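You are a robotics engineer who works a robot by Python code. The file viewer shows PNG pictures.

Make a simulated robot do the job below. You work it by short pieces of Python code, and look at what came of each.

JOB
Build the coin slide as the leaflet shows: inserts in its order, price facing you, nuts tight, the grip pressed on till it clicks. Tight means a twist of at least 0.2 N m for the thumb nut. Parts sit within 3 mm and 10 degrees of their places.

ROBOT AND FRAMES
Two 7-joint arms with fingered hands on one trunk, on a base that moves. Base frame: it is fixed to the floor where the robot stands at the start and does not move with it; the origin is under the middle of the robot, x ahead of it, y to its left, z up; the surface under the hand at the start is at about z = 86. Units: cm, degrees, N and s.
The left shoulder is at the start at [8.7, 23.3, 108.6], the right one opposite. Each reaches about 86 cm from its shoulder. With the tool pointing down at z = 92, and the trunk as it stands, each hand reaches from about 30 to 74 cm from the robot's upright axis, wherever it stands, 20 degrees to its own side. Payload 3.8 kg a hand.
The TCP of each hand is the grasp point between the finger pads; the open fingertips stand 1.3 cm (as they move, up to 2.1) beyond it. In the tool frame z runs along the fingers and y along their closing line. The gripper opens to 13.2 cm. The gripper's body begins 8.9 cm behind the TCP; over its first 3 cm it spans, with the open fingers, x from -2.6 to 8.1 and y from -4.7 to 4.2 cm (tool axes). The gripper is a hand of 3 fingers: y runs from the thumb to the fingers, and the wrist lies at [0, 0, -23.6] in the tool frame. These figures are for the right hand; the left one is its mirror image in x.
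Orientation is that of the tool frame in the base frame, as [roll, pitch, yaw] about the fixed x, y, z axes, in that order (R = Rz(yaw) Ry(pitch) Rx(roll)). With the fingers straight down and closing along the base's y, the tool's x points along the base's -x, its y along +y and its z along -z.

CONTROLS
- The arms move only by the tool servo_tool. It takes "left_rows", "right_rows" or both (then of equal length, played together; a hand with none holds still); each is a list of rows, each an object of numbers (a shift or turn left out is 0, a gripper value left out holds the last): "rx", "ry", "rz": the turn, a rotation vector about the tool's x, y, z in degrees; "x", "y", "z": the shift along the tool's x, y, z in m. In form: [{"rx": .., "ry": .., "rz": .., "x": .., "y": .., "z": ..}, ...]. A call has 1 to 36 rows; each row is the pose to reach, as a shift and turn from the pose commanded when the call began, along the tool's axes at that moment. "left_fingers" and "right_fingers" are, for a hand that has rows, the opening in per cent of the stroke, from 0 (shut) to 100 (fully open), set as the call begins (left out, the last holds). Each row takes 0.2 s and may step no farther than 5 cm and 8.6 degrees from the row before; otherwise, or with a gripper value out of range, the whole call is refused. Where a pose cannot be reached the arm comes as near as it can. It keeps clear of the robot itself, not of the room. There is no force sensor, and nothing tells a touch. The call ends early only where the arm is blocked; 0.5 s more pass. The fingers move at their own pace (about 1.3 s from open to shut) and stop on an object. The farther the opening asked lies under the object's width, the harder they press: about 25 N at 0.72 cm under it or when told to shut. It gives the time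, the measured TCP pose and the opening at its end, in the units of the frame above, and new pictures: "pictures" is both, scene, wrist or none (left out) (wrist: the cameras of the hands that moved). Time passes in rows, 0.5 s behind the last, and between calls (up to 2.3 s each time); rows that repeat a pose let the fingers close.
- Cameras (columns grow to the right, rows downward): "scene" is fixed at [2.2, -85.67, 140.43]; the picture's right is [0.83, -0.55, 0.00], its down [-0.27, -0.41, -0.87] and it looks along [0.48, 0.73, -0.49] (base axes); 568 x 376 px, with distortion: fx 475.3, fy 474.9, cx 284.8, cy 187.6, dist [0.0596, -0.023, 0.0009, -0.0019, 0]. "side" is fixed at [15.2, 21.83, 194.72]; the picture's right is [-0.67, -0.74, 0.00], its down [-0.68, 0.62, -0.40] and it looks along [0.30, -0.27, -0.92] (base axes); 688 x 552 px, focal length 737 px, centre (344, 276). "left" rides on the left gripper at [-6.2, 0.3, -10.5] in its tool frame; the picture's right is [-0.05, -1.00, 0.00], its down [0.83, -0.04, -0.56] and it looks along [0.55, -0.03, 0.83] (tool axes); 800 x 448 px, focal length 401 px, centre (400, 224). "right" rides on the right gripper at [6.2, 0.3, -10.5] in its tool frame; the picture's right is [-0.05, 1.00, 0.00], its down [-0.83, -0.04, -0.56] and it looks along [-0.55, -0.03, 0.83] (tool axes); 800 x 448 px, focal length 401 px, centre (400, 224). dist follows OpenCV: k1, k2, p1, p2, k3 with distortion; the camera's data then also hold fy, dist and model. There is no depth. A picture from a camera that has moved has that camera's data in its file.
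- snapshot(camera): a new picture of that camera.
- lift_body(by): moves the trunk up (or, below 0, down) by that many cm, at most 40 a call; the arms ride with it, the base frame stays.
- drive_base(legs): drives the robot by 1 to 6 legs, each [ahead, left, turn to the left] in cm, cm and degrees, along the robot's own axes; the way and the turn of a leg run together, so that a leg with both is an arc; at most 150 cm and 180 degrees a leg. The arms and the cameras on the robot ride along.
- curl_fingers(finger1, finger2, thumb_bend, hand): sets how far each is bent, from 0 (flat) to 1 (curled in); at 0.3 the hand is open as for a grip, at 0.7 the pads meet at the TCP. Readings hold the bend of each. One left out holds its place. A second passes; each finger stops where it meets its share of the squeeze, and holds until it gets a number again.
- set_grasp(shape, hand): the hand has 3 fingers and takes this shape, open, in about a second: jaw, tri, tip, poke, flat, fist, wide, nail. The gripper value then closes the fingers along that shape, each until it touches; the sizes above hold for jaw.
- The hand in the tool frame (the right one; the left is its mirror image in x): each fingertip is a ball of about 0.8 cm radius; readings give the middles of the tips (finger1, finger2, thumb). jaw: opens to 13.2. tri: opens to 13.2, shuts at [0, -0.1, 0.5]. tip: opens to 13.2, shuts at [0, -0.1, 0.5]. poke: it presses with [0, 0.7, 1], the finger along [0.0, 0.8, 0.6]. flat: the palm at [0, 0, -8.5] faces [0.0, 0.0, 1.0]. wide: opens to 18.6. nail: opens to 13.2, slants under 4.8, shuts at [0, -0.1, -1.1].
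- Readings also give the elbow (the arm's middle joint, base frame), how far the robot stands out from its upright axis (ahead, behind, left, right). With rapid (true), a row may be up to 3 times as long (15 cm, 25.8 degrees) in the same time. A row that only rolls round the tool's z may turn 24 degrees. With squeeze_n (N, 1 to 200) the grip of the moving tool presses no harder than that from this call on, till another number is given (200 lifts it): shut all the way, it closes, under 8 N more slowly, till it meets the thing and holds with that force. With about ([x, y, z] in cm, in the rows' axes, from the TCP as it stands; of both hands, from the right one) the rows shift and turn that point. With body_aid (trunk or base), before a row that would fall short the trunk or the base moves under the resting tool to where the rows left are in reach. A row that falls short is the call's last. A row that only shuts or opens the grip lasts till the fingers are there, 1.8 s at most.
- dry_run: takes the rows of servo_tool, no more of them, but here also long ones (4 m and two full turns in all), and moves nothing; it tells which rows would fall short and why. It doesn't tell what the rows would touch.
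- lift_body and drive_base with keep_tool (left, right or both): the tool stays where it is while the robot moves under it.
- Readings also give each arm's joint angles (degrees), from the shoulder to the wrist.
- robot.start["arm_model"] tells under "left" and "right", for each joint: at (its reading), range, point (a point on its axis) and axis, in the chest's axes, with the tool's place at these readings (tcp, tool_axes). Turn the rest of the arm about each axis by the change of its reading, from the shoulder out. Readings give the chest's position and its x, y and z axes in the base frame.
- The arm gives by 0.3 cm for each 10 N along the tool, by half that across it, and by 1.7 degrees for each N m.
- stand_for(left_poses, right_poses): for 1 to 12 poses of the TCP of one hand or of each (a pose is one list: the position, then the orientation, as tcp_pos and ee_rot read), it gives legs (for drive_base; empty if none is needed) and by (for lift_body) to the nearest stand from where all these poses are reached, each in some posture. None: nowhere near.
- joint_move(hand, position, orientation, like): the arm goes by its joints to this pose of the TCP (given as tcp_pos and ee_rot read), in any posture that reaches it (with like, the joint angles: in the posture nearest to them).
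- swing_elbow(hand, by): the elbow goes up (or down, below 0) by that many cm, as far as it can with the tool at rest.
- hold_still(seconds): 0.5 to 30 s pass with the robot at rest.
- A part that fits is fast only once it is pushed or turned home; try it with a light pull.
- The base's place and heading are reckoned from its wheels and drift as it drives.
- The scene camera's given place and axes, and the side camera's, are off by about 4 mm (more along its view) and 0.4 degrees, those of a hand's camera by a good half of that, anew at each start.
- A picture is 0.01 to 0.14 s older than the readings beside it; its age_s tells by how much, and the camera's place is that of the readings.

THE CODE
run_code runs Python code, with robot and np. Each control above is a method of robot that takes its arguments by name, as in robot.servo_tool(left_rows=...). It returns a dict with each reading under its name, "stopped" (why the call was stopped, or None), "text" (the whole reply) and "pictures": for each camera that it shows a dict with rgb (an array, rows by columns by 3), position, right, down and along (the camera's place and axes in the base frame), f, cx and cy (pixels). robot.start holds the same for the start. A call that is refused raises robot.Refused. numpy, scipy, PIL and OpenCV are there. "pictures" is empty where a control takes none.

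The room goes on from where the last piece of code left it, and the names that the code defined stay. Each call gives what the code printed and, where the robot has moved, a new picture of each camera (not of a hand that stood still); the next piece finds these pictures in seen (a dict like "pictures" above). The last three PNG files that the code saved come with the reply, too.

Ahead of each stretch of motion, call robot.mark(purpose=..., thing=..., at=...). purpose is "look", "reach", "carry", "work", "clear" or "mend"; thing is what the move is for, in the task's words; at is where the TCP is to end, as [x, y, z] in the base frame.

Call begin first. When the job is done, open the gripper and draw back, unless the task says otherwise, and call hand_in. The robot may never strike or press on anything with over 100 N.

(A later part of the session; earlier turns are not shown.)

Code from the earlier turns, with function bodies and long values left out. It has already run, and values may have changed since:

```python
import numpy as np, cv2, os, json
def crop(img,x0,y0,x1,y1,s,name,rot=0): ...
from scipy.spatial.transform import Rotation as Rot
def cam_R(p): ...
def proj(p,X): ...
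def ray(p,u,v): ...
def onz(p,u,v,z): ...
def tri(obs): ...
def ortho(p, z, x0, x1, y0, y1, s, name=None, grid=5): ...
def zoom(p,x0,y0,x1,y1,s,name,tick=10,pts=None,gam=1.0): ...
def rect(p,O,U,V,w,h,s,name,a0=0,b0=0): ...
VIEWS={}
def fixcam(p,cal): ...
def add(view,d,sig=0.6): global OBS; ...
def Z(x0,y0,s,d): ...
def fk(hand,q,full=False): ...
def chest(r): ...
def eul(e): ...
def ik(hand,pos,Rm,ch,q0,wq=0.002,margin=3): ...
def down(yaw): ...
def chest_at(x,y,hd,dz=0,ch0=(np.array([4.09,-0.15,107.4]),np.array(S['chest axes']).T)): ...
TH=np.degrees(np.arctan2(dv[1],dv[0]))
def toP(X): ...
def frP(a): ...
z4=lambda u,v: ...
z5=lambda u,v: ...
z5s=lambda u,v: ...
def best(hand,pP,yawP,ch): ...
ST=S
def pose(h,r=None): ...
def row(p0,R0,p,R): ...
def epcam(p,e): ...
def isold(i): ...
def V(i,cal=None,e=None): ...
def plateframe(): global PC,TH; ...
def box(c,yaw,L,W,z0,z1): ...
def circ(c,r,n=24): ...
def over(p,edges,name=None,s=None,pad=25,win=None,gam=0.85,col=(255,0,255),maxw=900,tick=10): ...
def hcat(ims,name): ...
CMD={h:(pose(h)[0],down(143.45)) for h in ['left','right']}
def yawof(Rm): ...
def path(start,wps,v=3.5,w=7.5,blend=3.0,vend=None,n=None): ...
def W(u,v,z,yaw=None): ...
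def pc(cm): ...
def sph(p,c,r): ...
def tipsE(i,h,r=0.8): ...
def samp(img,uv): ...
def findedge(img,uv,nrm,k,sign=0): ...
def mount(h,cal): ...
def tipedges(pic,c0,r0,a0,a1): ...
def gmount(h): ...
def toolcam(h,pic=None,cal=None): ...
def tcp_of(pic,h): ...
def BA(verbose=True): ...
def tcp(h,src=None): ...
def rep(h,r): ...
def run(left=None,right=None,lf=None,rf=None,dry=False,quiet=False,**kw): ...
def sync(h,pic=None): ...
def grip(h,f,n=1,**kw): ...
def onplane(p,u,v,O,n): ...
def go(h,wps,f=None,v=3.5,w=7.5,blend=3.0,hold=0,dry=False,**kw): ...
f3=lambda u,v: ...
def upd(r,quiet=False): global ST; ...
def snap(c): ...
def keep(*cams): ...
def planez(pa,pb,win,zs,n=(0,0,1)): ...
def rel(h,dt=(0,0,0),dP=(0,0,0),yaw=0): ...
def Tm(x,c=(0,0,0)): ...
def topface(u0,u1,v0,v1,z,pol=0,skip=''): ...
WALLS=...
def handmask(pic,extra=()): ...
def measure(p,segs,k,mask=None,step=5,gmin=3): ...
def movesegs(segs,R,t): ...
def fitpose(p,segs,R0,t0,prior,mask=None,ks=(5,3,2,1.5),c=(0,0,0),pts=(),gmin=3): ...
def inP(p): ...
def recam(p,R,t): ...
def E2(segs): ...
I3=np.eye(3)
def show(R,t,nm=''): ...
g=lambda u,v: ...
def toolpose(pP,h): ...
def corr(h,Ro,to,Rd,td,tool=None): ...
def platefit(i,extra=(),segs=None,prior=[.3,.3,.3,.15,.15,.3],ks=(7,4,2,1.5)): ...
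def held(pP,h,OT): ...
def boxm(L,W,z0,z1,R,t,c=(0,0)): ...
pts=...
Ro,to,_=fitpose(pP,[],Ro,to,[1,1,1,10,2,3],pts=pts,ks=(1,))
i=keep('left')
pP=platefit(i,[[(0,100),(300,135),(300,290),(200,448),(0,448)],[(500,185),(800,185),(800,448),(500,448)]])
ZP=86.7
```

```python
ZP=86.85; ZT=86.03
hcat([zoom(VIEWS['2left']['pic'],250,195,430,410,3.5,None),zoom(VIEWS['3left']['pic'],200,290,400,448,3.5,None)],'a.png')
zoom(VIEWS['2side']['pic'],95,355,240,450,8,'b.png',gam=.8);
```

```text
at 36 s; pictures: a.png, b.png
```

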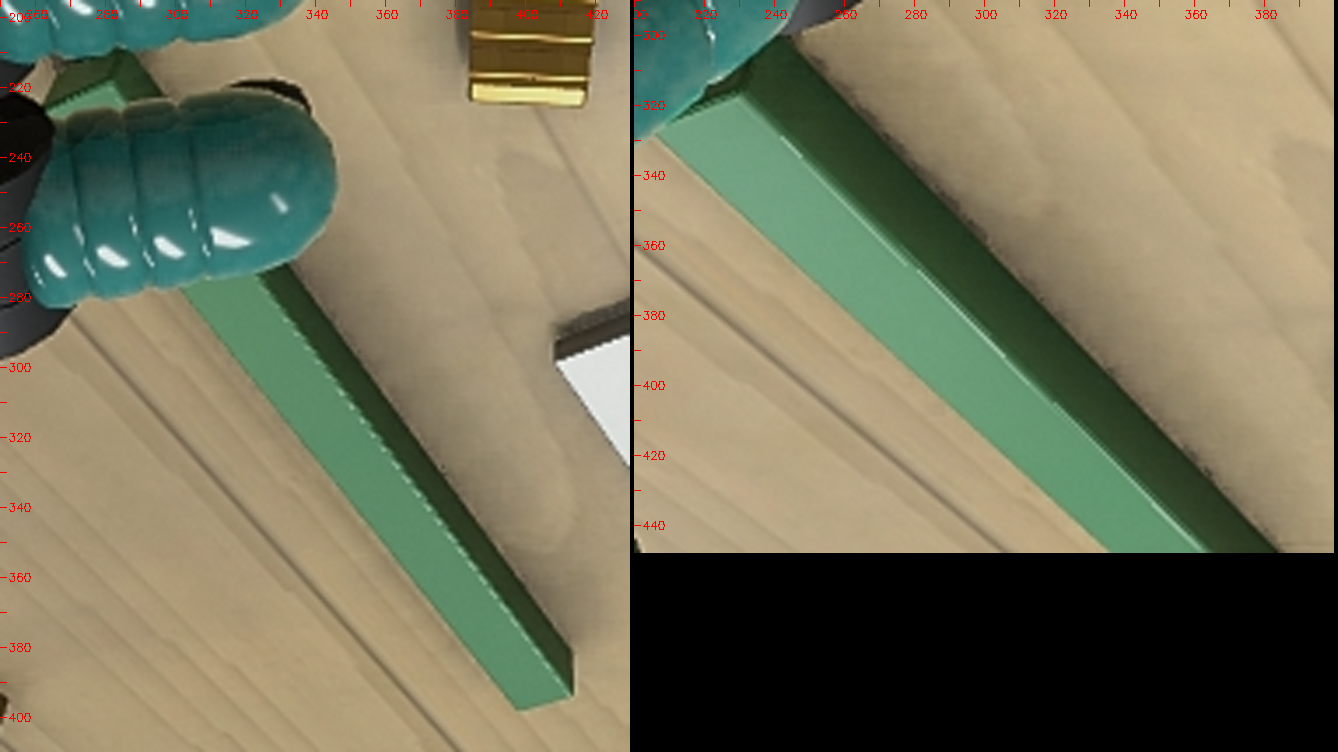

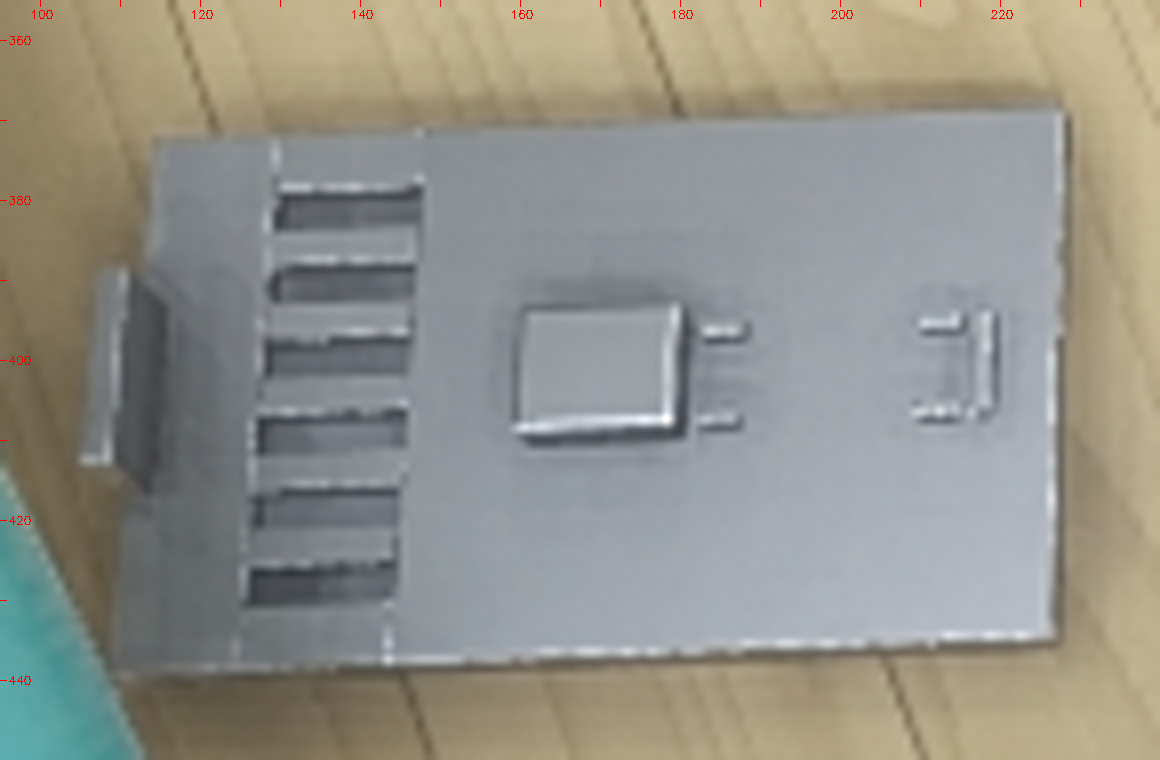

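```python
l=inP(V('2left'))
b=onz(l,414,382.1,85.97); o,dd=ray(l,414,393.6); print('bottom',b,'top',o+dd*((b-o)[:2]@dd[:2])/(dd[:2]@dd[:2]))
for z in (86.8,86.9,87.0): print(z,onz(l,398.9,398.1,z),onz(l,414,393.6,z),onz(l,283.7,218.4,z))
l=inP(V('3left')); h3=lambda u,v:(200+(u-634)/3.5,290+v/3.5)
print([onz(l,*h3(u,v),86.75) for u,v in [(738,92),(1205,551),(1110,551),(650,131)]],[onz(l,*h3(u,v),85.95) for u,v in [(787,35),(1281,551)]])
```

```text
bottom [ 9.26 15.94 85.97] top [ 9.27 15.96 86.81]
86.8 [ 9.24 17.07 86.8 ] [ 9.26 15.97 86.8 ] [24.19 15.73 86.8 ]
86.9 [ 9.38 17.   86.9 ] [ 9.39 15.91 86.9 ] [24.23 15.67 86.9 ]
87.0 [ 9.52 16.93 87.  ] [ 9.53 15.85 87.  ] [24.27 15.61 87.  ]
[array([24.24, 15.88, 86.75]), array([14.79, 15.99, 86.75]), array([15.35, 17.1 , 86.75]), array([24.19, 17.01, 86.75])] [array([24.12, 15.7 , 85.95]), array([12.97, 15.84, 85.95])]
at 36 s; pictures: none, as the robot has not moved
```

```python
def mk(purpose,thing,u,v,z): robot.mark(purpose=purpose,thing=thing,at=[round(float(x),2) for x in frP([u,v,z])])
mk('reach','left green rail',17.3,16.42,85.7)
r=go('left',[W(-0.3,1,96),W(15,14.5,95),W(17.3,16.42,92,179.2),W(17.3,16.42,88.5)],blend=3)
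i=keep('left')
def railsegs(z0=0): return topface(-7.5,7.5,-.58,.58,z0+.8)
def gmask(pic,extra=()): return handmask(pic,extra)
p=inP(V(i)); m=handmask(p)
R,t,e=fitpose(p,railsegs(),eul([0,0,-.8]),np.array([16.73,16.42,85.97]),[.3,.3,.1,.1,.2,1],m,ks=(8,4,2)); show(R,t,'rail')
over(p,boxm(15,1.2,0,.8,R,t),'a.png',win=[330,0,480,340],s=2.5);
```

```text
left t=39.0 P=[17.3  16.31 88.4 ] yawP=178.94 act-cmd(P)=[-0.   -0.11 -0.1 ] rot=[0.15 0.03 0.26] gap=2.31 q=[105.7, 75.2, -70.1, 105.6, -82.9, 89.7, -17.8] tips=[[-1.22, 1.86, -1.06], [1.14, 1.92, -1.12], [0.0, -1.98, -1.14]] chz=107.66
kept ['14left']
fit [ 0.64 -0.13  0.34  0.    0.01  0.04] sd [0.09 0.   0.07 0.1  0.2  0.05] n 68 med 0.21 
rail t [17.37 16.28 86.31] rpy [ 0.    0.01 -0.76]
a.png win [330, 0, 480, 340] s 2.5
at 39 s; pictures: scene, left, side, a.png
```

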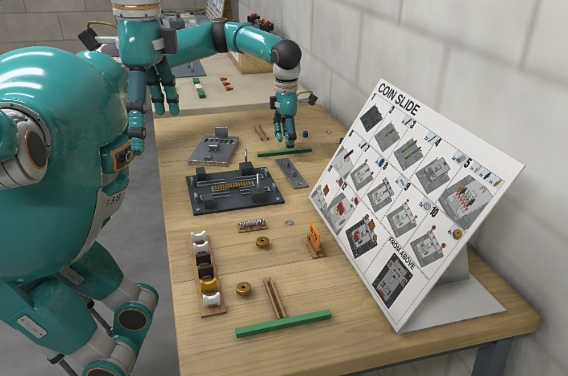

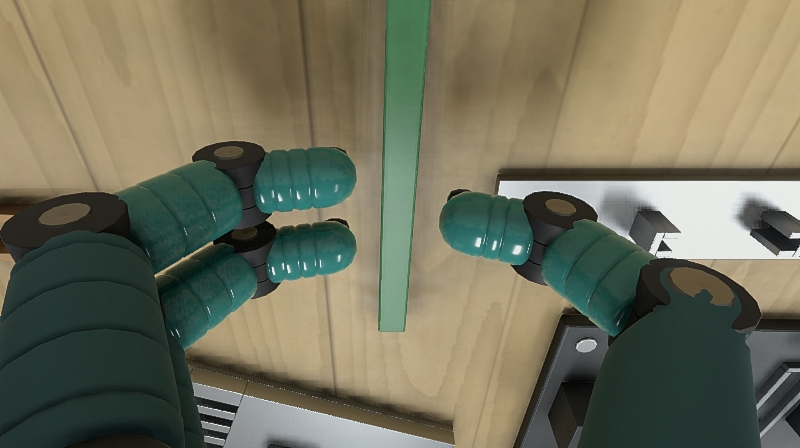

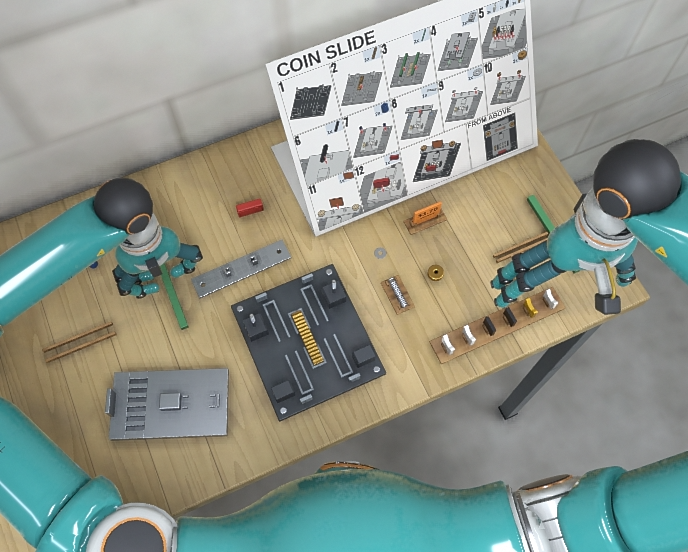

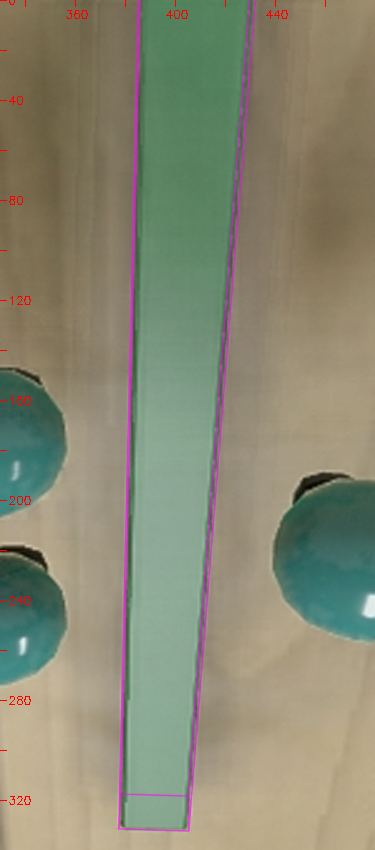

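```python
r=go('left',[rel('left',dP=(0,0.03,-2.9),yaw=0.2)],v=1.2)
r=grip('left',0,squeeze_n=8); i=keep('left')
mk('carry','left green rail',0.6,3.2,86.9)
r=go('left',[rel('left',dP=(0,0,3.0))],v=0.8); i=keep('left')
```

```text
left t=40.3 P=[17.24 16.36 85.61] yawP=179.49 act-cmd(P)=[-0.06 -0.09  0.01] rot=[ 0.11 -0.08 -0.09] gap=2.31 q=[102.9, 74.4, -71.1, 106.0, -85.4, 86.9, -17.0] tips=[[-1.22, 1.86, -1.06], [1.14, 1.92, -1.12], [0.0, -1.98, -1.14]] chz=107.66
left t=41.8 P=[17.24 16.36 85.62] yawP=179.50 act-cmd(P)=[-0.06 -0.09  0.02] rot=[ 0.13 -0.1  -0.1 ] gap=0.83 q=[102.9, 74.4, -71.1, 106.0, -85.4, 86.9, -16.9] tips=[[-1.23, 1.04, -1.16], [1.24, 1.08, -1.04], [0.02, -1.48, -1.27]] chz=107.66
kept ['15left']
left t=43.4 P=[17.33 16.41 88.61] yawP=179.46 act-cmd(P)=[ 0.03 -0.04  0.01] rot=[ 0.27 -0.06 -0.06] gap=0.83 q=[105.3, 75.0, -69.4, 105.3, -83.0, 90.1, -17.5] tips=[[-1.23, 1.04, -1.16], [1.24, 1.08, -1.04], [-0.05, -1.43, -1.18]] chz=107.66
kept ['16left']
at 43 s; pictures: scene, left, side
```

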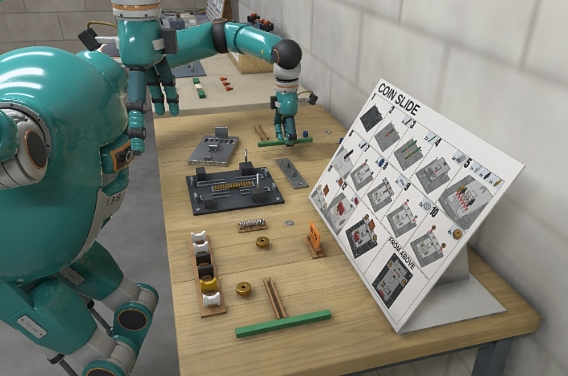

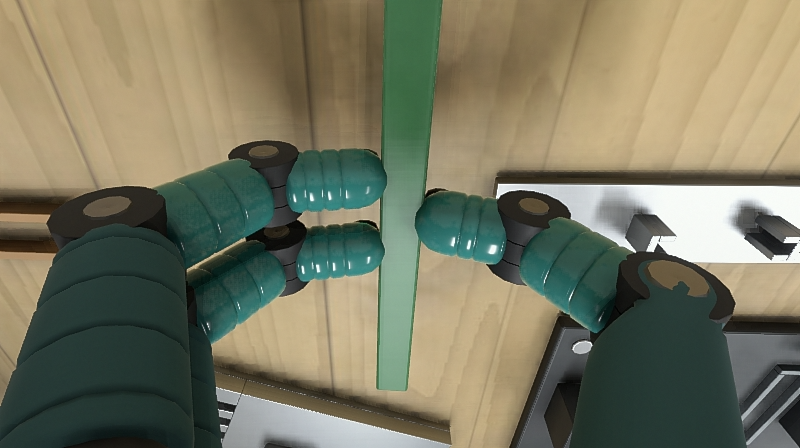

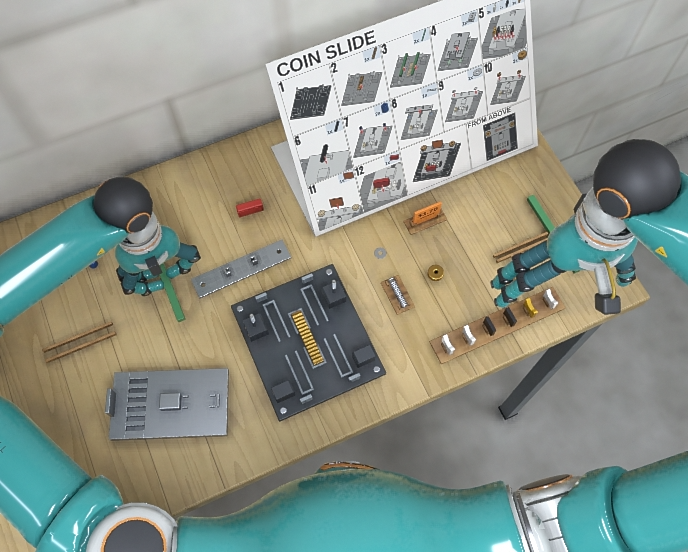

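```python
RAILS=topface(-7.5,7.5,-.6,.6,.76,0,'13')+topface(-7.48,7.48,-.55,.55,.79,0,'02')
FL=eul([180,0,180])
tc=toolcam('left',VIEWS['15left']['pic']); m=handmask(tc)
R,t,e=fitpose(tc,RAILS,FL,np.array([0.55,0,-0.32]),[.5,.3,.02,.1,.1,1],m,ks=(8,4,2,2)); show(R,t,'on table')
tc=toolcam('left',VIEWS['16left']['pic'])
R2,t2,e=fitpose(tc,RAILS,R,t,[.02,.1,.05,2,.6,1],m,ks=(6,3,2,2)); show(R2,t2,'lifted')
RAILT=(R2,t2)
ims=[over(toolcam('left',VIEWS[k]['pic']),boxm(15,1.2,0,.8,a,b),win=[350,300,440,400],s=5) for k,a,b in [('15left',R,t),('16left',R2,t2)]]; hcat(ims,'a.png')
r=go('left',[W(16.5,15.5,95.5),W(2,4,96,180),W(0.55,3.2,93),W(0.55,3.2,88.2)],v=3,blend=2.5); i=keep('left')
```

```text
fit [ 0.08 -0.09 -0.   -0.    0.03  0.51] sd [0.04 0.   0.02 0.1  0.12 0.04] n 82 med 0.24 
on table t [ 0.47 -0.09 -0.32] rpy [180.    -0.03 179.49]
fit [ 0.    0.   -0.   -0.83  0.29 -0.11] sd [0.02 0.02 0.03 1.84 0.25 0.04] n 89 med 0.24 
lifted t [ 0.46 -0.09 -0.32] rpy [179.17  -0.32 179.6 ]
left t=46.3 P=[ 0.49  3.16 88.38] yawP=180.04 act-cmd(P)=[-0.06 -0.04  0.18] rot=[-0.22  0.28 -0.04] gap=0.83 q=[114.8, 53.1, -73.2, 121.8, -82.5, 88.8, 22.4] tips=[[-1.23, 1.04, -1.16], [1.24, 1.08, -1.04], [-0.05, -1.43, -1.18]] chz=107.67
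kept ['17left']
at 46 s; pictures: scene, left, side, a.png
```

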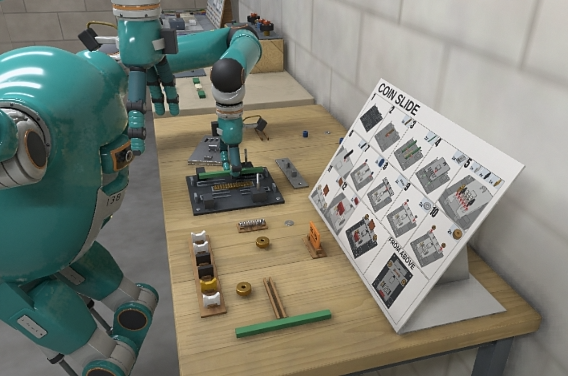

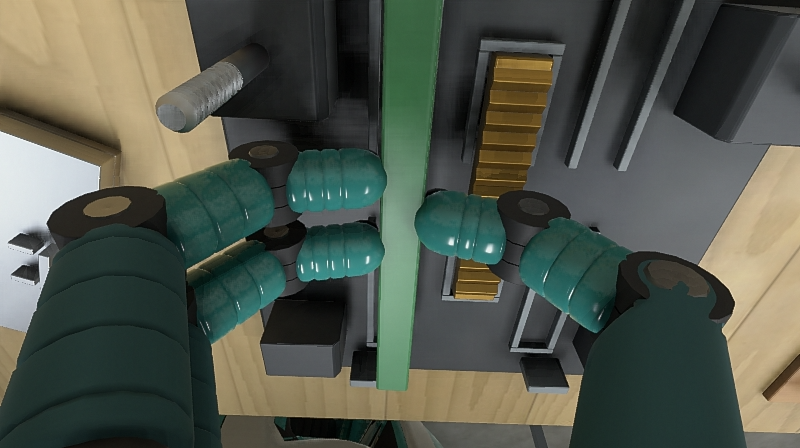

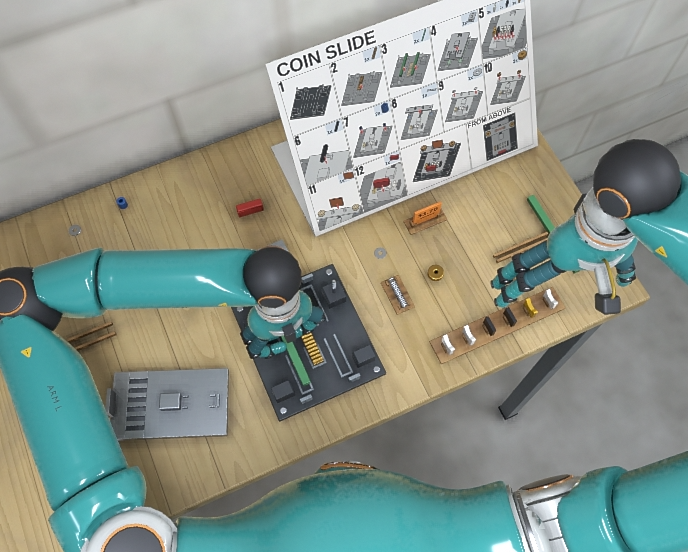

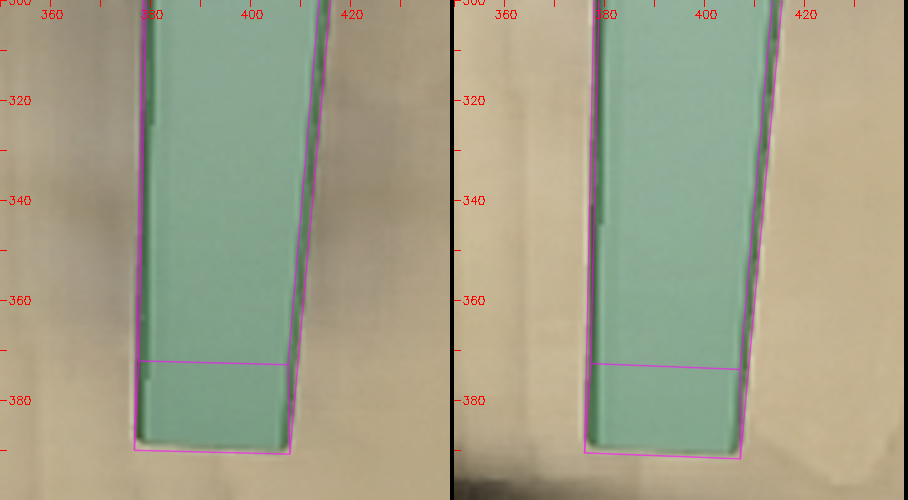

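```python
HM=[[(0,130),(300,135),(300,290),(200,448),(0,448)],[(495,185),(620,215),(800,260),(800,448),(600,448),(590,335),(495,280)]]
tc=toolcam('left',VIEWS[i]['pic']); RAILT=fitpose(tc,RAILS,*RAILT,[.02,.1,.03,2,.4,1],handmask(tc),ks=(3,2,2))[:2]
pP=platefit(i,HM+[[(382,0),(448,0),(411,393),(375,393)]]); Ro,to,tt=held(pP,'left',RAILT)
tg=corr('left',Ro,to,eul([0,-1.5,0]),[0,3.2,87.5],tt)
r=go('left',[tg],v=0.6); i=keep('left')
pP=platefit(i,HM+[[(382,0),(448,0),(411,393),(375,393)]]); Ro,to,tt=held(pP,'left',RAILT)
over(pP,E2(WALLS)+boxm(15,1.2,0,.8,Ro,to),'a.png',win=[340,0,600,420],s=2.5,gam=.6);
```

```text
fit [-0.   -0.01  0.02 -0.34 -0.2  -0.05] sd [0.02 0.02 0.03 1.58 0.26 0.04] n 80 med 0.23 
fit [-0.14  0.01 -0.08 -0.53  0.07 -0.04] sd [0.01 0.   0.02 0.2  0.07 0.04] n 387 med 0.28 
tool t [ 0.62  3.14 88.49] rpy [ 179.25   -0.21 -179.91]
part t [ 0.15  3.04 88.82] rpy [-0.42  0.32  0.44]
left t=47.4 P=[ 0.24  3.31 87.13] yawP=179.56 act-cmd(P)=[-0.17 -0.05  0.24] rot=[ 0.2   0.06 -0.01] gap=0.83 q=[114.1, 52.5, -74.6, 123.8, -86.0, 88.3, 24.3] tips=[[-1.23, 1.04, -1.16], [1.24, 1.08, -1.04], [-0.05, -1.43, -1.18]] chz=107.67
kept ['18left']
fit [-0.18 -0.01  0.06 -0.01 -0.24  0.06] sd [0.   0.   0.01 0.1  0.07 0.04] n 443 med 0.38 
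tool t [ 0.42  3.33 87.07] rpy [179.75   1.51 179.5 ]
part t [-0.05  3.24 87.39] rpy [-0.93 -1.39 -0.15]
a.png win [340, 0, 600, 420] s 2.5
at 47 s; pictures: scene, left, side, a.png
```

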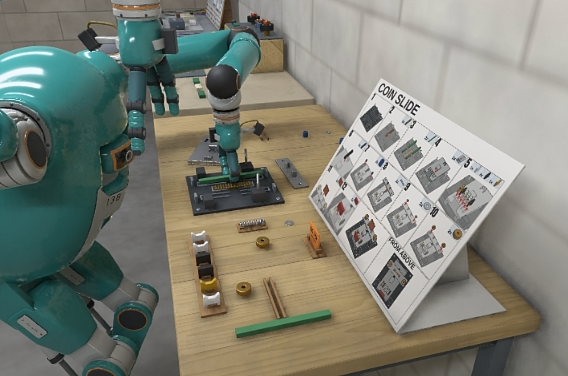

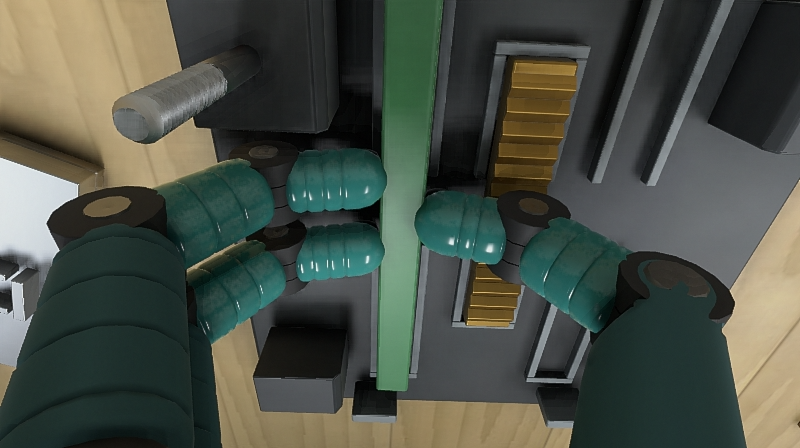

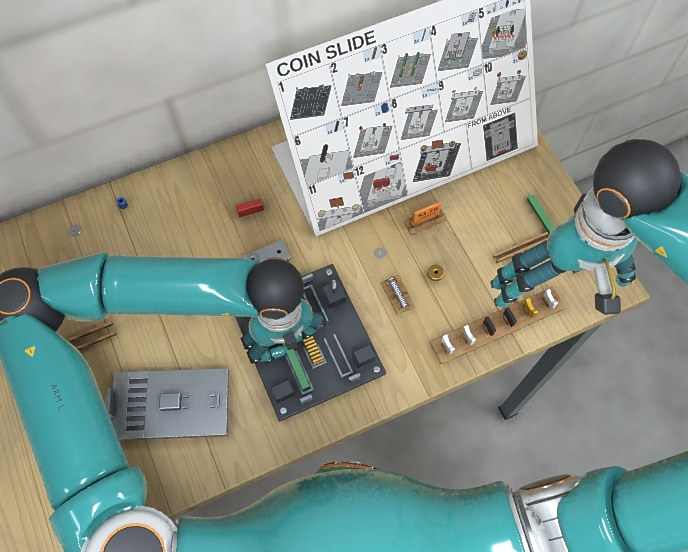

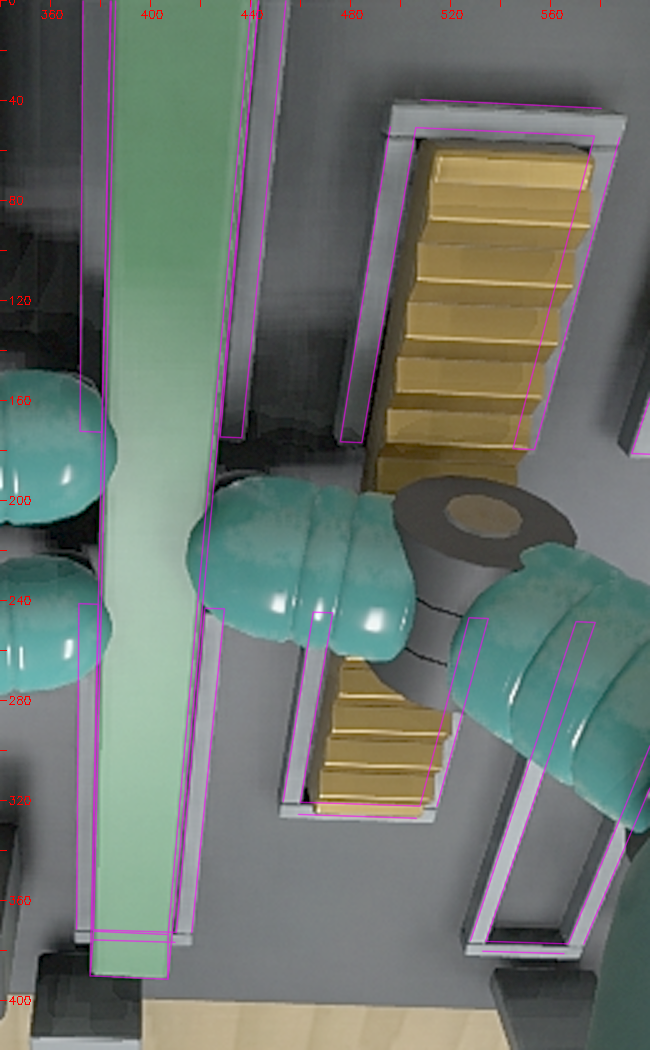

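```python
r=go('left',[rel('left',dP=(0.07,-0.04,-0.33),yaw=0.1)],v=0.3); i=keep('left')
tc=toolcam('left',VIEWS[i]['pic']); RT2=fitpose(tc,RAILS,*RAILT,[.02,.1,.03,2,1,1],handmask(tc),ks=(5,3,2))[:2]
pP=platefit(i,HM+[[(382,0),(448,0),(411,393),(375,393)]]); Ro,to,tt=held(pP,'left',RT2)
over(pP,E2(WALLS)+boxm(15,1.2,0,.8,Ro,to),'a.png',win=[340,280,480,420],s=4,gam=.6);
```

```text
left t=48.2 P=[ 0.42  3.23 86.87] yawP=179.69 act-cmd(P)=[-0.06 -0.09  0.31] rot=[ 0.34 -0.12 -0.04] gap=0.83 q=[113.8, 52.5, -74.7, 123.6, -86.4, 88.1, 24.1] tips=[[-1.23, 1.04, -1.16], [1.24, 1.08, -1.04], [-0.02, -1.32, -1.26]] chz=107.67
kept ['19left']
fit [ 0.   -0.01  0.   -0.67  0.25  0.08] sd [0.02 0.02 0.03 1.88 0.26 0.06] n 65 med 0.48 
fit [-0.17 -0.03 -0.    0.03 -0.34  0.15] sd [0.   0.   0.01 0.1  0.05 0.03] n 508 med 0.31 
tool t [ 0.6   3.26 86.87] rpy [179.94   1.6  179.55]
part t [ 0.13  3.16 87.2 ] rpy [-1.79 -1.23 -0.03]
a.png win [340, 280, 480, 420] s 4
at 48 s; pictures: scene, side, a.png
```

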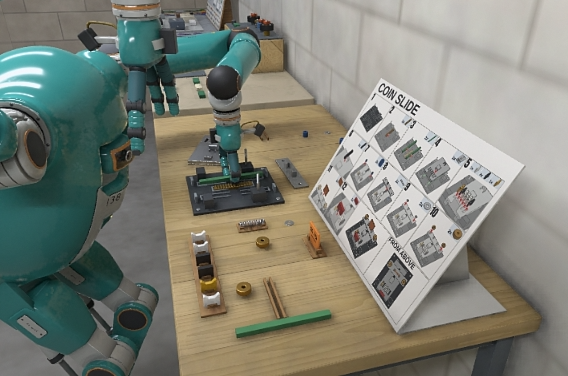

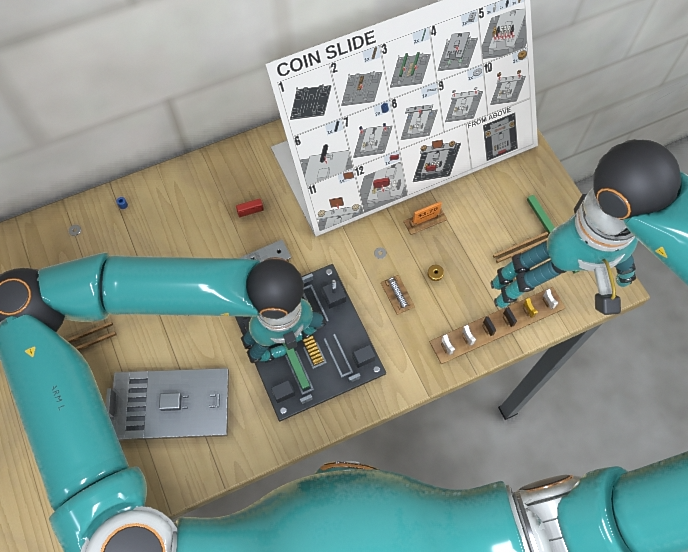

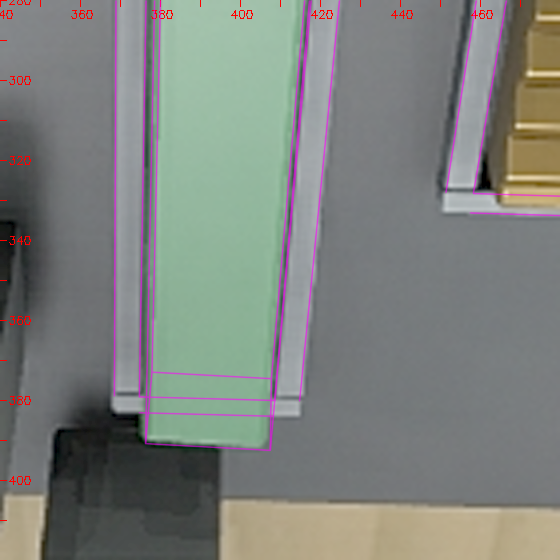

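```python
r=go('left',[rel('left',dP=(-0.14,0.02,-0.03))],v=0.3); i=keep('left')
pP=platefit(i,HM+[[(382,0),(448,0),(411,393),(375,393)]]); Ro,to,tt=held(pP,'left',RT2)
if abs(to[0])<0.075:
    mk('clear','left green rail',0.5,3.2,91)
    r=grip('left',pc(1.9),n=2)
    r=go('left',[W(0.5,3.2,90.5,180)],v=1.5); i=keep('left')
    pP=platefit(i,HM+[[(382,0),(448,0),(411,393),(375,393)]])
    over(pP,boxm(15,1.2,0,.8,I3,np.array([0,3.2,ZP])),'a.png',win=[340,0,480,340],s=3,gam=.6);
```

```text
left t=48.6 P=[ 0.47  3.32 86.95] yawP=179.72 act-cmd(P)=[ 0.13 -0.02  0.42] rot=[ 0.44 -0.08 -0.06] gap=0.83 q=[113.7, 52.6, -74.6, 123.7, -86.5, 88.1, 24.2] tips=[[-1.23, 1.04, -1.16], [1.24, 1.08, -1.04], [-0.02, -1.32, -1.26]] chz=107.67
kept ['20left']
fit [-0.1   0.06  0.08 -0.   -0.28  0.15] sd [0.   0.   0.01 0.09 0.05 0.03] n 505 med 0.31 
tool t [ 0.58  3.26 86.87] rpy [-179.99    1.62  179.57]
part t [ 0.11  3.16 87.19] rpy [-1.86 -1.25 -0.01]
at 49 s; pictures: scene, side
```

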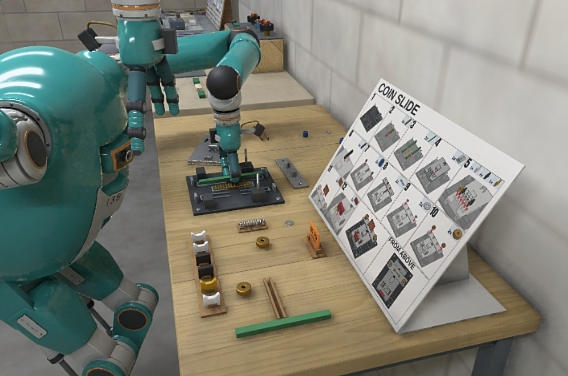

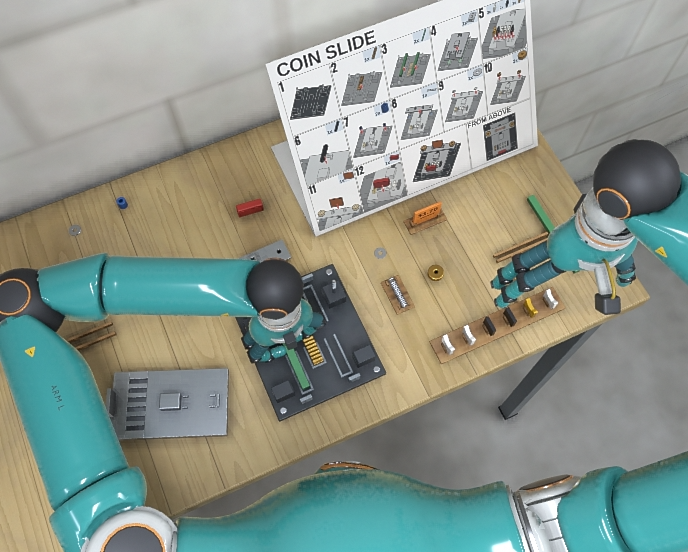

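```python
r=go('left',[rel('left',dP=(-0.04,0.0,0.16))],v=0.3); i=keep('left')
tc=toolcam('left',VIEWS[i]['pic']); RT2=fitpose(tc,RAILS,*RT2,[.02,.1,.03,2,1,1],handmask(tc),ks=(3,2))[:2]
pP=platefit(i,HM+[[(382,0),(448,0),(411,393),(375,393)]]); Ro,to,tt=held(pP,'left',RT2)
if abs(to[0])<0.075:
    mk('clear','left green rail',0.5,3.2,91)
    r=grip('left',pc(1.9),n=2)
    r=go('left',[W(0.5,3.2,90.5,180)],v=1.5); i=keep('left')
    pP=platefit(i,HM+[[(382,0),(448,0),(411,393),(375,393)]])
    over(pP,boxm(15,1.2,0,.8,I3,np.array([0,3.2,ZP])),'a.png',win=[340,0,480,340],s=3,gam=.6);
```

```text
left t=49.1 P=[ 0.43  3.34 86.96] yawP=179.77 act-cmd(P)=[0.13 0.   0.27] rot=[ 0.42 -0.01 -0.11] gap=0.83 q=[113.7, 52.6, -74.6, 123.8, -86.4, 88.1, 24.4] tips=[[-1.23, 1.04, -1.16], [1.24, 1.08, -1.04], [-0.02, -1.32, -1.26]] chz=107.67
kept ['21left']
fit [ 0.   -0.01 -0.   -0.34  0.01  0.04] sd [0.02 0.02 0.03 1.69 0.25 0.05] n 68 med 0.41 
fit [-0.1   0.06  0.08  0.04 -0.25  0.13] sd [0.   0.   0.01 0.1  0.05 0.03] n 486 med 0.31 
tool t [ 0.53  3.28 86.87] rpy [-179.97    1.58  179.65]
part t [ 0.06  3.17 87.19] rpy [-2.23 -1.2   0.11]
left t=50.8 P=[ 0.34  3.46 87.03] yawP=179.68 act-cmd(P)=[0.04 0.12 0.33] rot=[ 0.33  0.09 -0.02] gap=1.89 q=[113.7, 52.7, -74.5, 124.0, -86.4, 88.1, 24.4] tips=[[-1.13, 1.7, -0.97], [1.18, 1.6, -1.05], [0.02, -1.88, -1.37]] chz=107.67
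left t=52.1 P=[ 0.6   3.21 90.64] yawP=179.72 act-cmd(P)=[0.1  0.01 0.14] rot=[ 0.16 -0.04  0.28] gap=1.89 q=[116.5, 53.7, -71.0, 121.5, -80.0, 90.7, 22.0] tips=[[-1.2, 1.81, -1.05], [1.2, 1.77, -1.1], [-0.02, -1.93, -1.23]] chz=107.67
kept ['22left']
fit [-0.07  0.01  0.03 -0.18 -0.01  0.07] sd [0.01 0.   0.02 0.22 0.08 0.05] n 310 med 0.28 
a.png win [340, 0, 480, 340] s 3
at 52 s; pictures: scene, left, side, a.png
```

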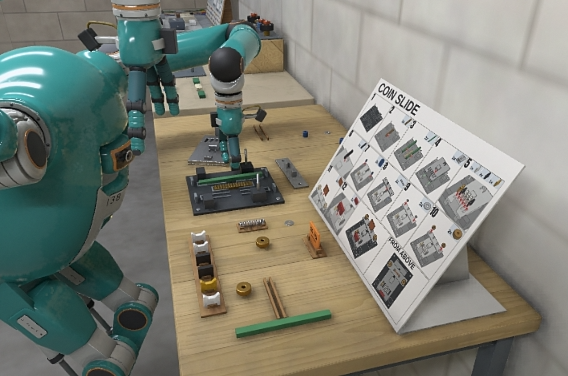

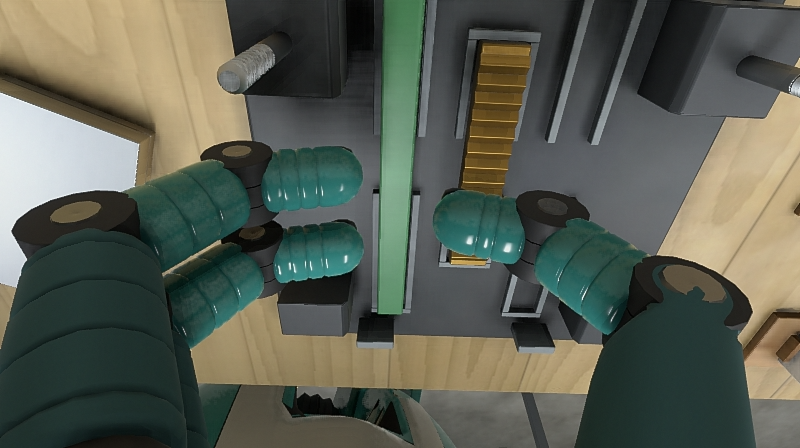

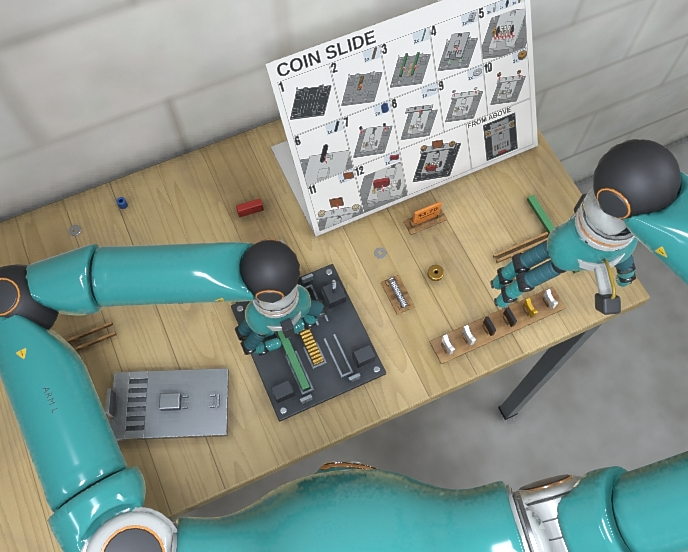

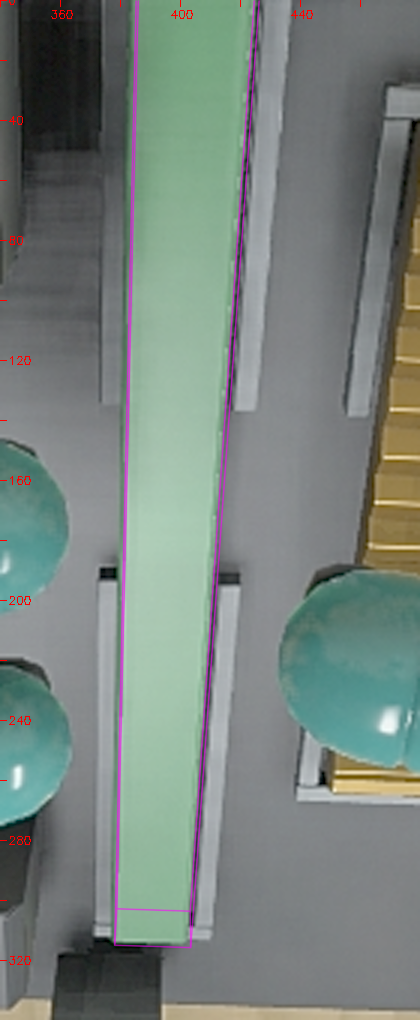

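```python
p=inP(V('1right')); R,t,e=fitpose(p,RAILS,eul([0,0,-.5]),toP([31.9,-41.0,86.0]),[.4,.4,.03,.1,.1,1],None,ks=(4,3,2)); show(R,t,'railR'); RR0=(R,t)
s=inP(V('2side')); R,t,e=fitpose(s,RAILS,R,t,[.4,.4,.03,.1,.1,1],None,ks=(2,2)); show(R,t,'railR side')
r0=inP(V('0right'))
print('rods',[onz(r0,220+u/3.5,v/3.5,86.5) for u,v in [(168,86),(166,106),(164,128),(163,147),(570,197),(558,253)]])
g8=lambda u,v:(95+u/8,355+v/8)
sc=inP(V('2scene'))
for nm,a,b in [('rearL',g8(1062,110),(226,162.4)),('rearR',g8(1052,640),(188,160.4)),('frontL',g8(155,138),(238.8,137.2)),('frontR',g8(112,678),(204.2,135.4)),('tabL',g8(117,270),(227.2,127.3)),('tabR',g8(95,462),(215.3,126.8)),('knob rear L',g8(678,305),(217,146)),('knob rear R',g8(670,425),(209,145.4))]:
    print(nm,*tri([(s,*a),(sc,*b)]))
hcat([over(p,boxm(15,1.2,0,.8,*RR0),s=5,pad=10),zoom(VIEWS['2scene']['pic'],180,120,250,172,11,None,gam=.8)],'a.png')
```

```text
fit [-0.09  0.08 -0.    0.01  0.    0.48] sd [0.11 0.02 0.03 0.1  0.1  0.2 ] n 47 med 0.19 
railR t [  0.16 -44.12  86.  ] rpy [ 0.01  0.   -0.02]
fit [-0.07  0.17 -0.    0.    0.   -0.02] sd [0.12 0.04 0.03 0.1  0.1  0.5 ] n 20 med 0.24 
railR side t [  0.09 -43.95  86.  ] rpy [ 0.01  0.   -0.04]
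rods [array([ -0.72, -43.05,  86.5 ]), array([ -0.26, -43.06,  86.5 ]), array([  0.25, -43.07,  86.5 ]), array([  0.69, -43.06,  86.5 ]), array([ -0.81, -33.03,  86.5 ]), array([  0.59, -33.  ,  86.5 ])]
rearL [ 0.48 12.78 87.2 ] [array([-0.1, -0.2]), array([-0.1,  0. ])]
rearR [-8.69 16.5  87.18] [array([-0.2, -0.3]), array([-0.2,  0.1])]
frontL [ 6.89 28.43 87.06] [array([0.3, 0.8]), array([ 0.4, -0.2])]
frontR [-2.44 32.17 87.1 ] [array([0.3, 0.7]), array([ 0.4, -0.2])]
tabL [ 3.78 29.3  90.01] [array([0. , 0.1]), array([ 0.1, -0. ])]
tabR [ 0.62 30.73 89.93] [array([0., 0.]), array([ 0., -0.])]
knob rear L [-0.54 20.44 88.57] [array([0., 0.]), array([ 0., -0.])]
knob rear R [-2.56 21.32 88.59] [array([-0.1, -0.2]), array([-0.1,  0. ])]
at 52 s; pictures: a.png
```

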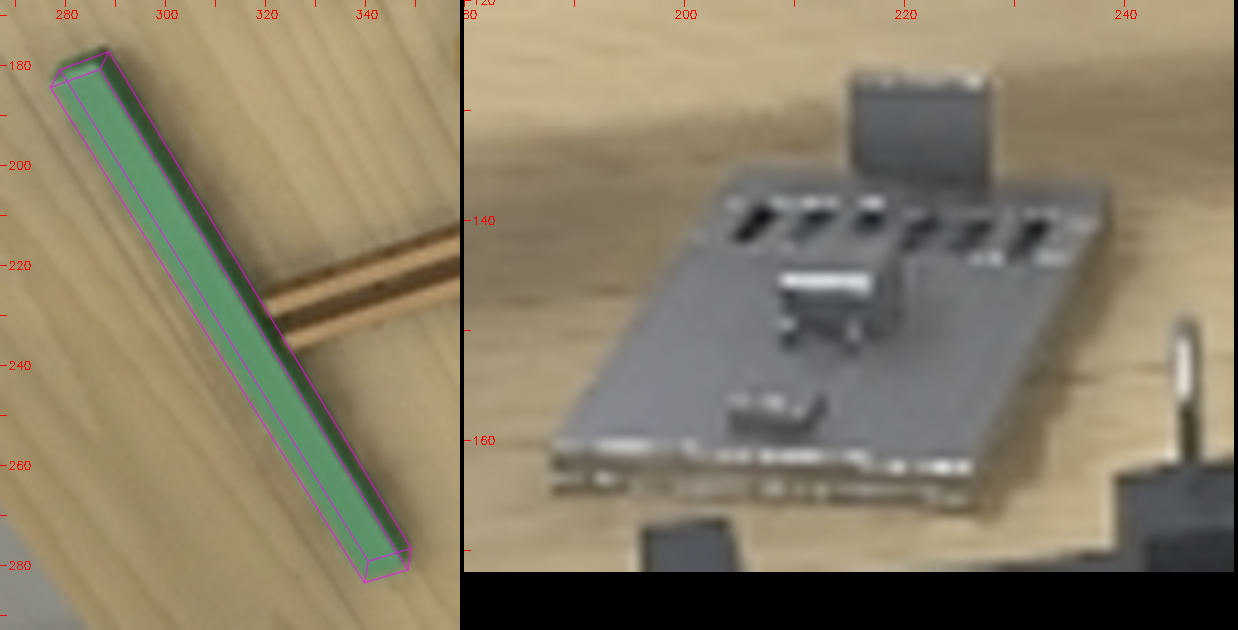

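```python
CMD['right']=(tcp_of(VIEWS['1right']['pic'],'right')[0],down(143.47))
wr=[W(-10,-37,106,270),W(-2.15,-44.05,95,360),W(-2.15,-44.05,88.7)]
xr=path(CMD['right'],wr,3.5,8.0); print(len(xr)); run(right=xr,dry=True)
wl=[W(0,5,96,170),W(-0.9,22.4,97,68)]
xl=path(CMD['left'],wl,3,7); print(len(xl)); run(left=xl+[W(-0.9,22.4,93,68),W(-0.9,22.4,88.5,68)],dry=True);
```

```text
29
right hand would fall short: row 24, 25, 26, 27, 28, 29 (row 24: joint 2, 7 at its end (1 is at the shoulder); short by 0.4 cm and 104.0 degrees; another posture of the arm reaches the last pose; with body_aid the robot looks for a place from which the rows are in reach)
19
left hand would fall short: row 21 (row 21: joint 4, 6 at its end (1 is at the shoulder); short by 2.2 cm and 0.0 degrees; another posture of the arm reaches the last pose; with body_aid the robot looks for a place from which the rows are in reach)
at 52 s; pictures: scene, side
```

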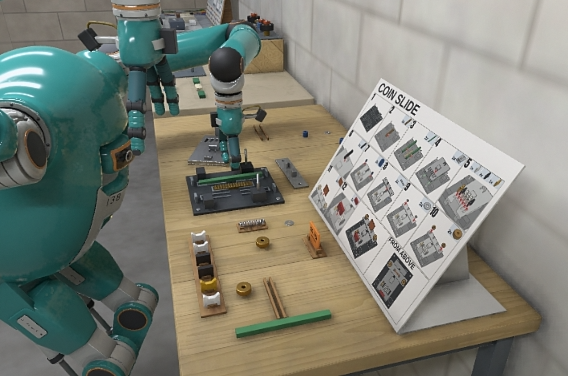

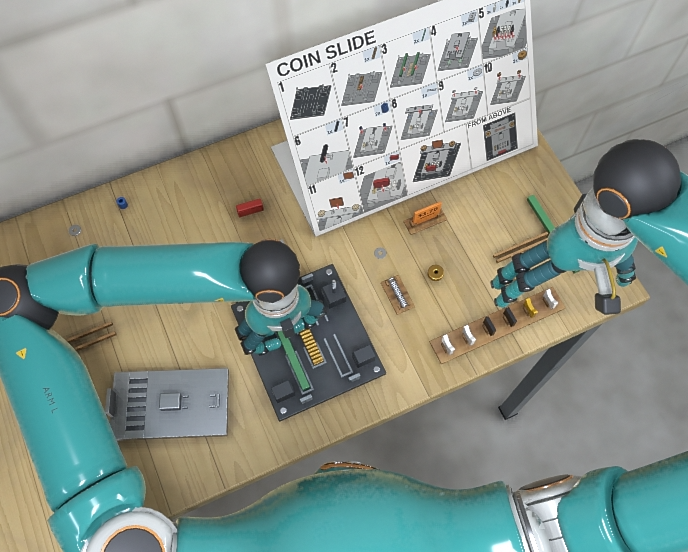

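```python
ch=chest(ST)
def ikP(h,u,v,z,yaw,q0,ch_=None):
    q,e=ik(h,frP([u,v,z]),down(yaw+TH),ch_ or ch,q0); return np.round(q),round(e,2)
qn=np.array([108,65,-72,105,-83,90,0.])
for nm,a in dict(railR=(-2.15,-44.05,86,0),hover=(-2.15,-44.05,96,0),railP=(-2,-3.2,87,0),ins1=(-10,-19.2,88,0),ins1b=(-10,-19.2,88,90),ins1c=(-10,-19.2,88,-90),ins6=(-10.2,-37,88,0),slot=(-5,3.5,90,0),slide=(-0.9,22.4,88.5,-112),slide2=(-0.9,22.4,88.5,68),spring=(0,-16.5,87,0),price=(10,-28,90,90)).items():
    print(nm,ikP('right',*a,qn))
print('left slide',ikP('left',-0.9,22.4,88.5,68,ST['left_joint angles']),ikP('left',-0.9,22.4,88.5,68,[90,100,-40,130,-60,90,-60]))
qa=np.array(ST['right_joint angles']); qb=ikP('right',-2.15,-44.05,96,0,qn)[0]
for s_ in np.linspace(0,1,8):
    p,Rm,pts,_=fk('right',qa+(qb-qa)*s_,True); print(toP(ch[0]+ch[1]@p),(ch[1]@Rm)[:,2],toP(ch[0]+ch[1]@pts[3]))
```

```text
railR (array([ 97.,  91., -72.,  97., -81.,  83., -79.]), np.float64(0.0))
hover (array([106.,  91., -67.,  93., -78.,  97., -80.]), np.float64(0.0))
railP (array([114.,  43., -73., 117., -86.,  90., -10.]), np.float64(0.0))
ins1 (array([105.,  79., -68., 138., -82.,  87., -25.]), np.float64(0.0))
ins1b (array([ 102.,   78.,  -64.,  138.,  -82.,   89., -115.]), np.float64(0.0))
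ins1c (array([108.,  80., -71., 138., -81.,  85.,  65.]), np.float64(0.0))
ins6 (array([101., 103., -74., 122., -79.,  81., -65.]), np.float64(0.0))
slot (array([120.,  33., -71., 116., -82.,  91.,   1.]), np.float64(0.0))
slide (array([131.,   1., -77.,  76., -81.,  87., 107.]), np.float64(0.0))
slide2 (array([128.,  -0., -72.,  76., -86.,  91., -73.]), np.float64(0.0))
spring (array([108.,  63., -71., 117., -85.,  89., -30.]), np.float64(0.0))
price (array([ 109.,   63.,  -69.,   86.,  -85.,   94., -150.]), np.float64(0.0))
left slide (array([  65.,   72.,  -18.,  141.,  -81.,  112., -104.]), np.float64(1.7)) (array([  65.,   72.,  -18.,  141.,  -81.,  112., -104.]), np.float64(1.7))
[-15.41 -27.67 114.27] [ 0.  0. -1.] [-43.3  -36.13 131.14]
[-14.97 -33.37 113.65] [ 0.1   0.02 -1.  ] [-45.13 -38.99 128.02]
[-14.29 -38.13 111.55] [ 0.16  0.04 -0.99] [-45.61 -41.62 124.58]
[-12.96 -41.61 108.34] [ 0.19  0.07 -0.98] [-44.71 -43.86 121.21]
[-10.87 -43.67 104.58] [ 0.18  0.1  -0.98] [-42.56 -45.56 118.29]
[ -8.16 -44.47 100.86] [ 0.14  0.1  -0.98] [-39.4  -46.6  116.14]
[ -5.09 -44.38  97.7 ] [ 0.08  0.07 -0.99] [-35.55 -46.88 114.99]
[ -1.93 -43.94  95.51] [-0.  0. -1.] [-31.39 -46.36 114.97]
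at 52 s; pictures: none, as the robot has not moved
```

```python
mk('reach','right green rail',-2.15,-44.05,85.7)
z0=ST['chest position'][2]
r=upd(robot.lift_body(by=6)); print(r['chest position'],r['chest axes'],r['trunk travel left (down, up)'])
for h in ['left','right']:
    t=tcp_of(snap(h),h); print(h,toP(t[0]),toP(CMD[h][0]),Rot.from_matrix(CMD[h][1].T@t[1]).as_rotvec(degrees=True)); CMD[h]=(t[0],CMD[h][1])
ch=chest(ST); print('left slide',ikP('left',-0.9,22.4,88.5,68,ST['left_joint angles']))
qb=ikP('right',-2.15,-44.05,96,0,qn)[0]; print(qb)
r=upd(robot.joint_move(hand='right',position=[float(x) for x in frP([-2.15,-44.05,96])],orientation=[180,0,float(TH)],like=[float(x) for x in qb]))
CMD['right']=W(-2.15,-44.05,96,0); print(r['right_joint angles'],toP(r['right_tcp_pos']),r['right_ee_rot'],r['time'])
```

```text
[13.67, 21.4, 113.86] [[0.7626, -0.5656, -0.3139], [0.5957, 0.8032, 0.0], [0.2521, -0.187, 0.9495]] [-43.5, 4.7]
left [ 0.45  3.07 96.57] [ 0.5  3.2 90.5] [ 0.16 -0.1   0.07]
right [-15.19 -27.55 120.08] [-15.43 -27.56 114.21] [0.01 0.06 0.13]
left slide (array([  50.,   67.,  -26.,  141.,  -98.,  108., -109.]), np.float64(0.02))
[ 95.  85. -73.  90. -80.  88. -82.]
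[93.3, 85.3, -69.9, 89.9, -80.7, 89.3, -81.5] [ -2.09 -44.07  95.89] [-179.8, 0.0, -18.5] 58.1
at 58 s; pictures: scene, right, left, side
```

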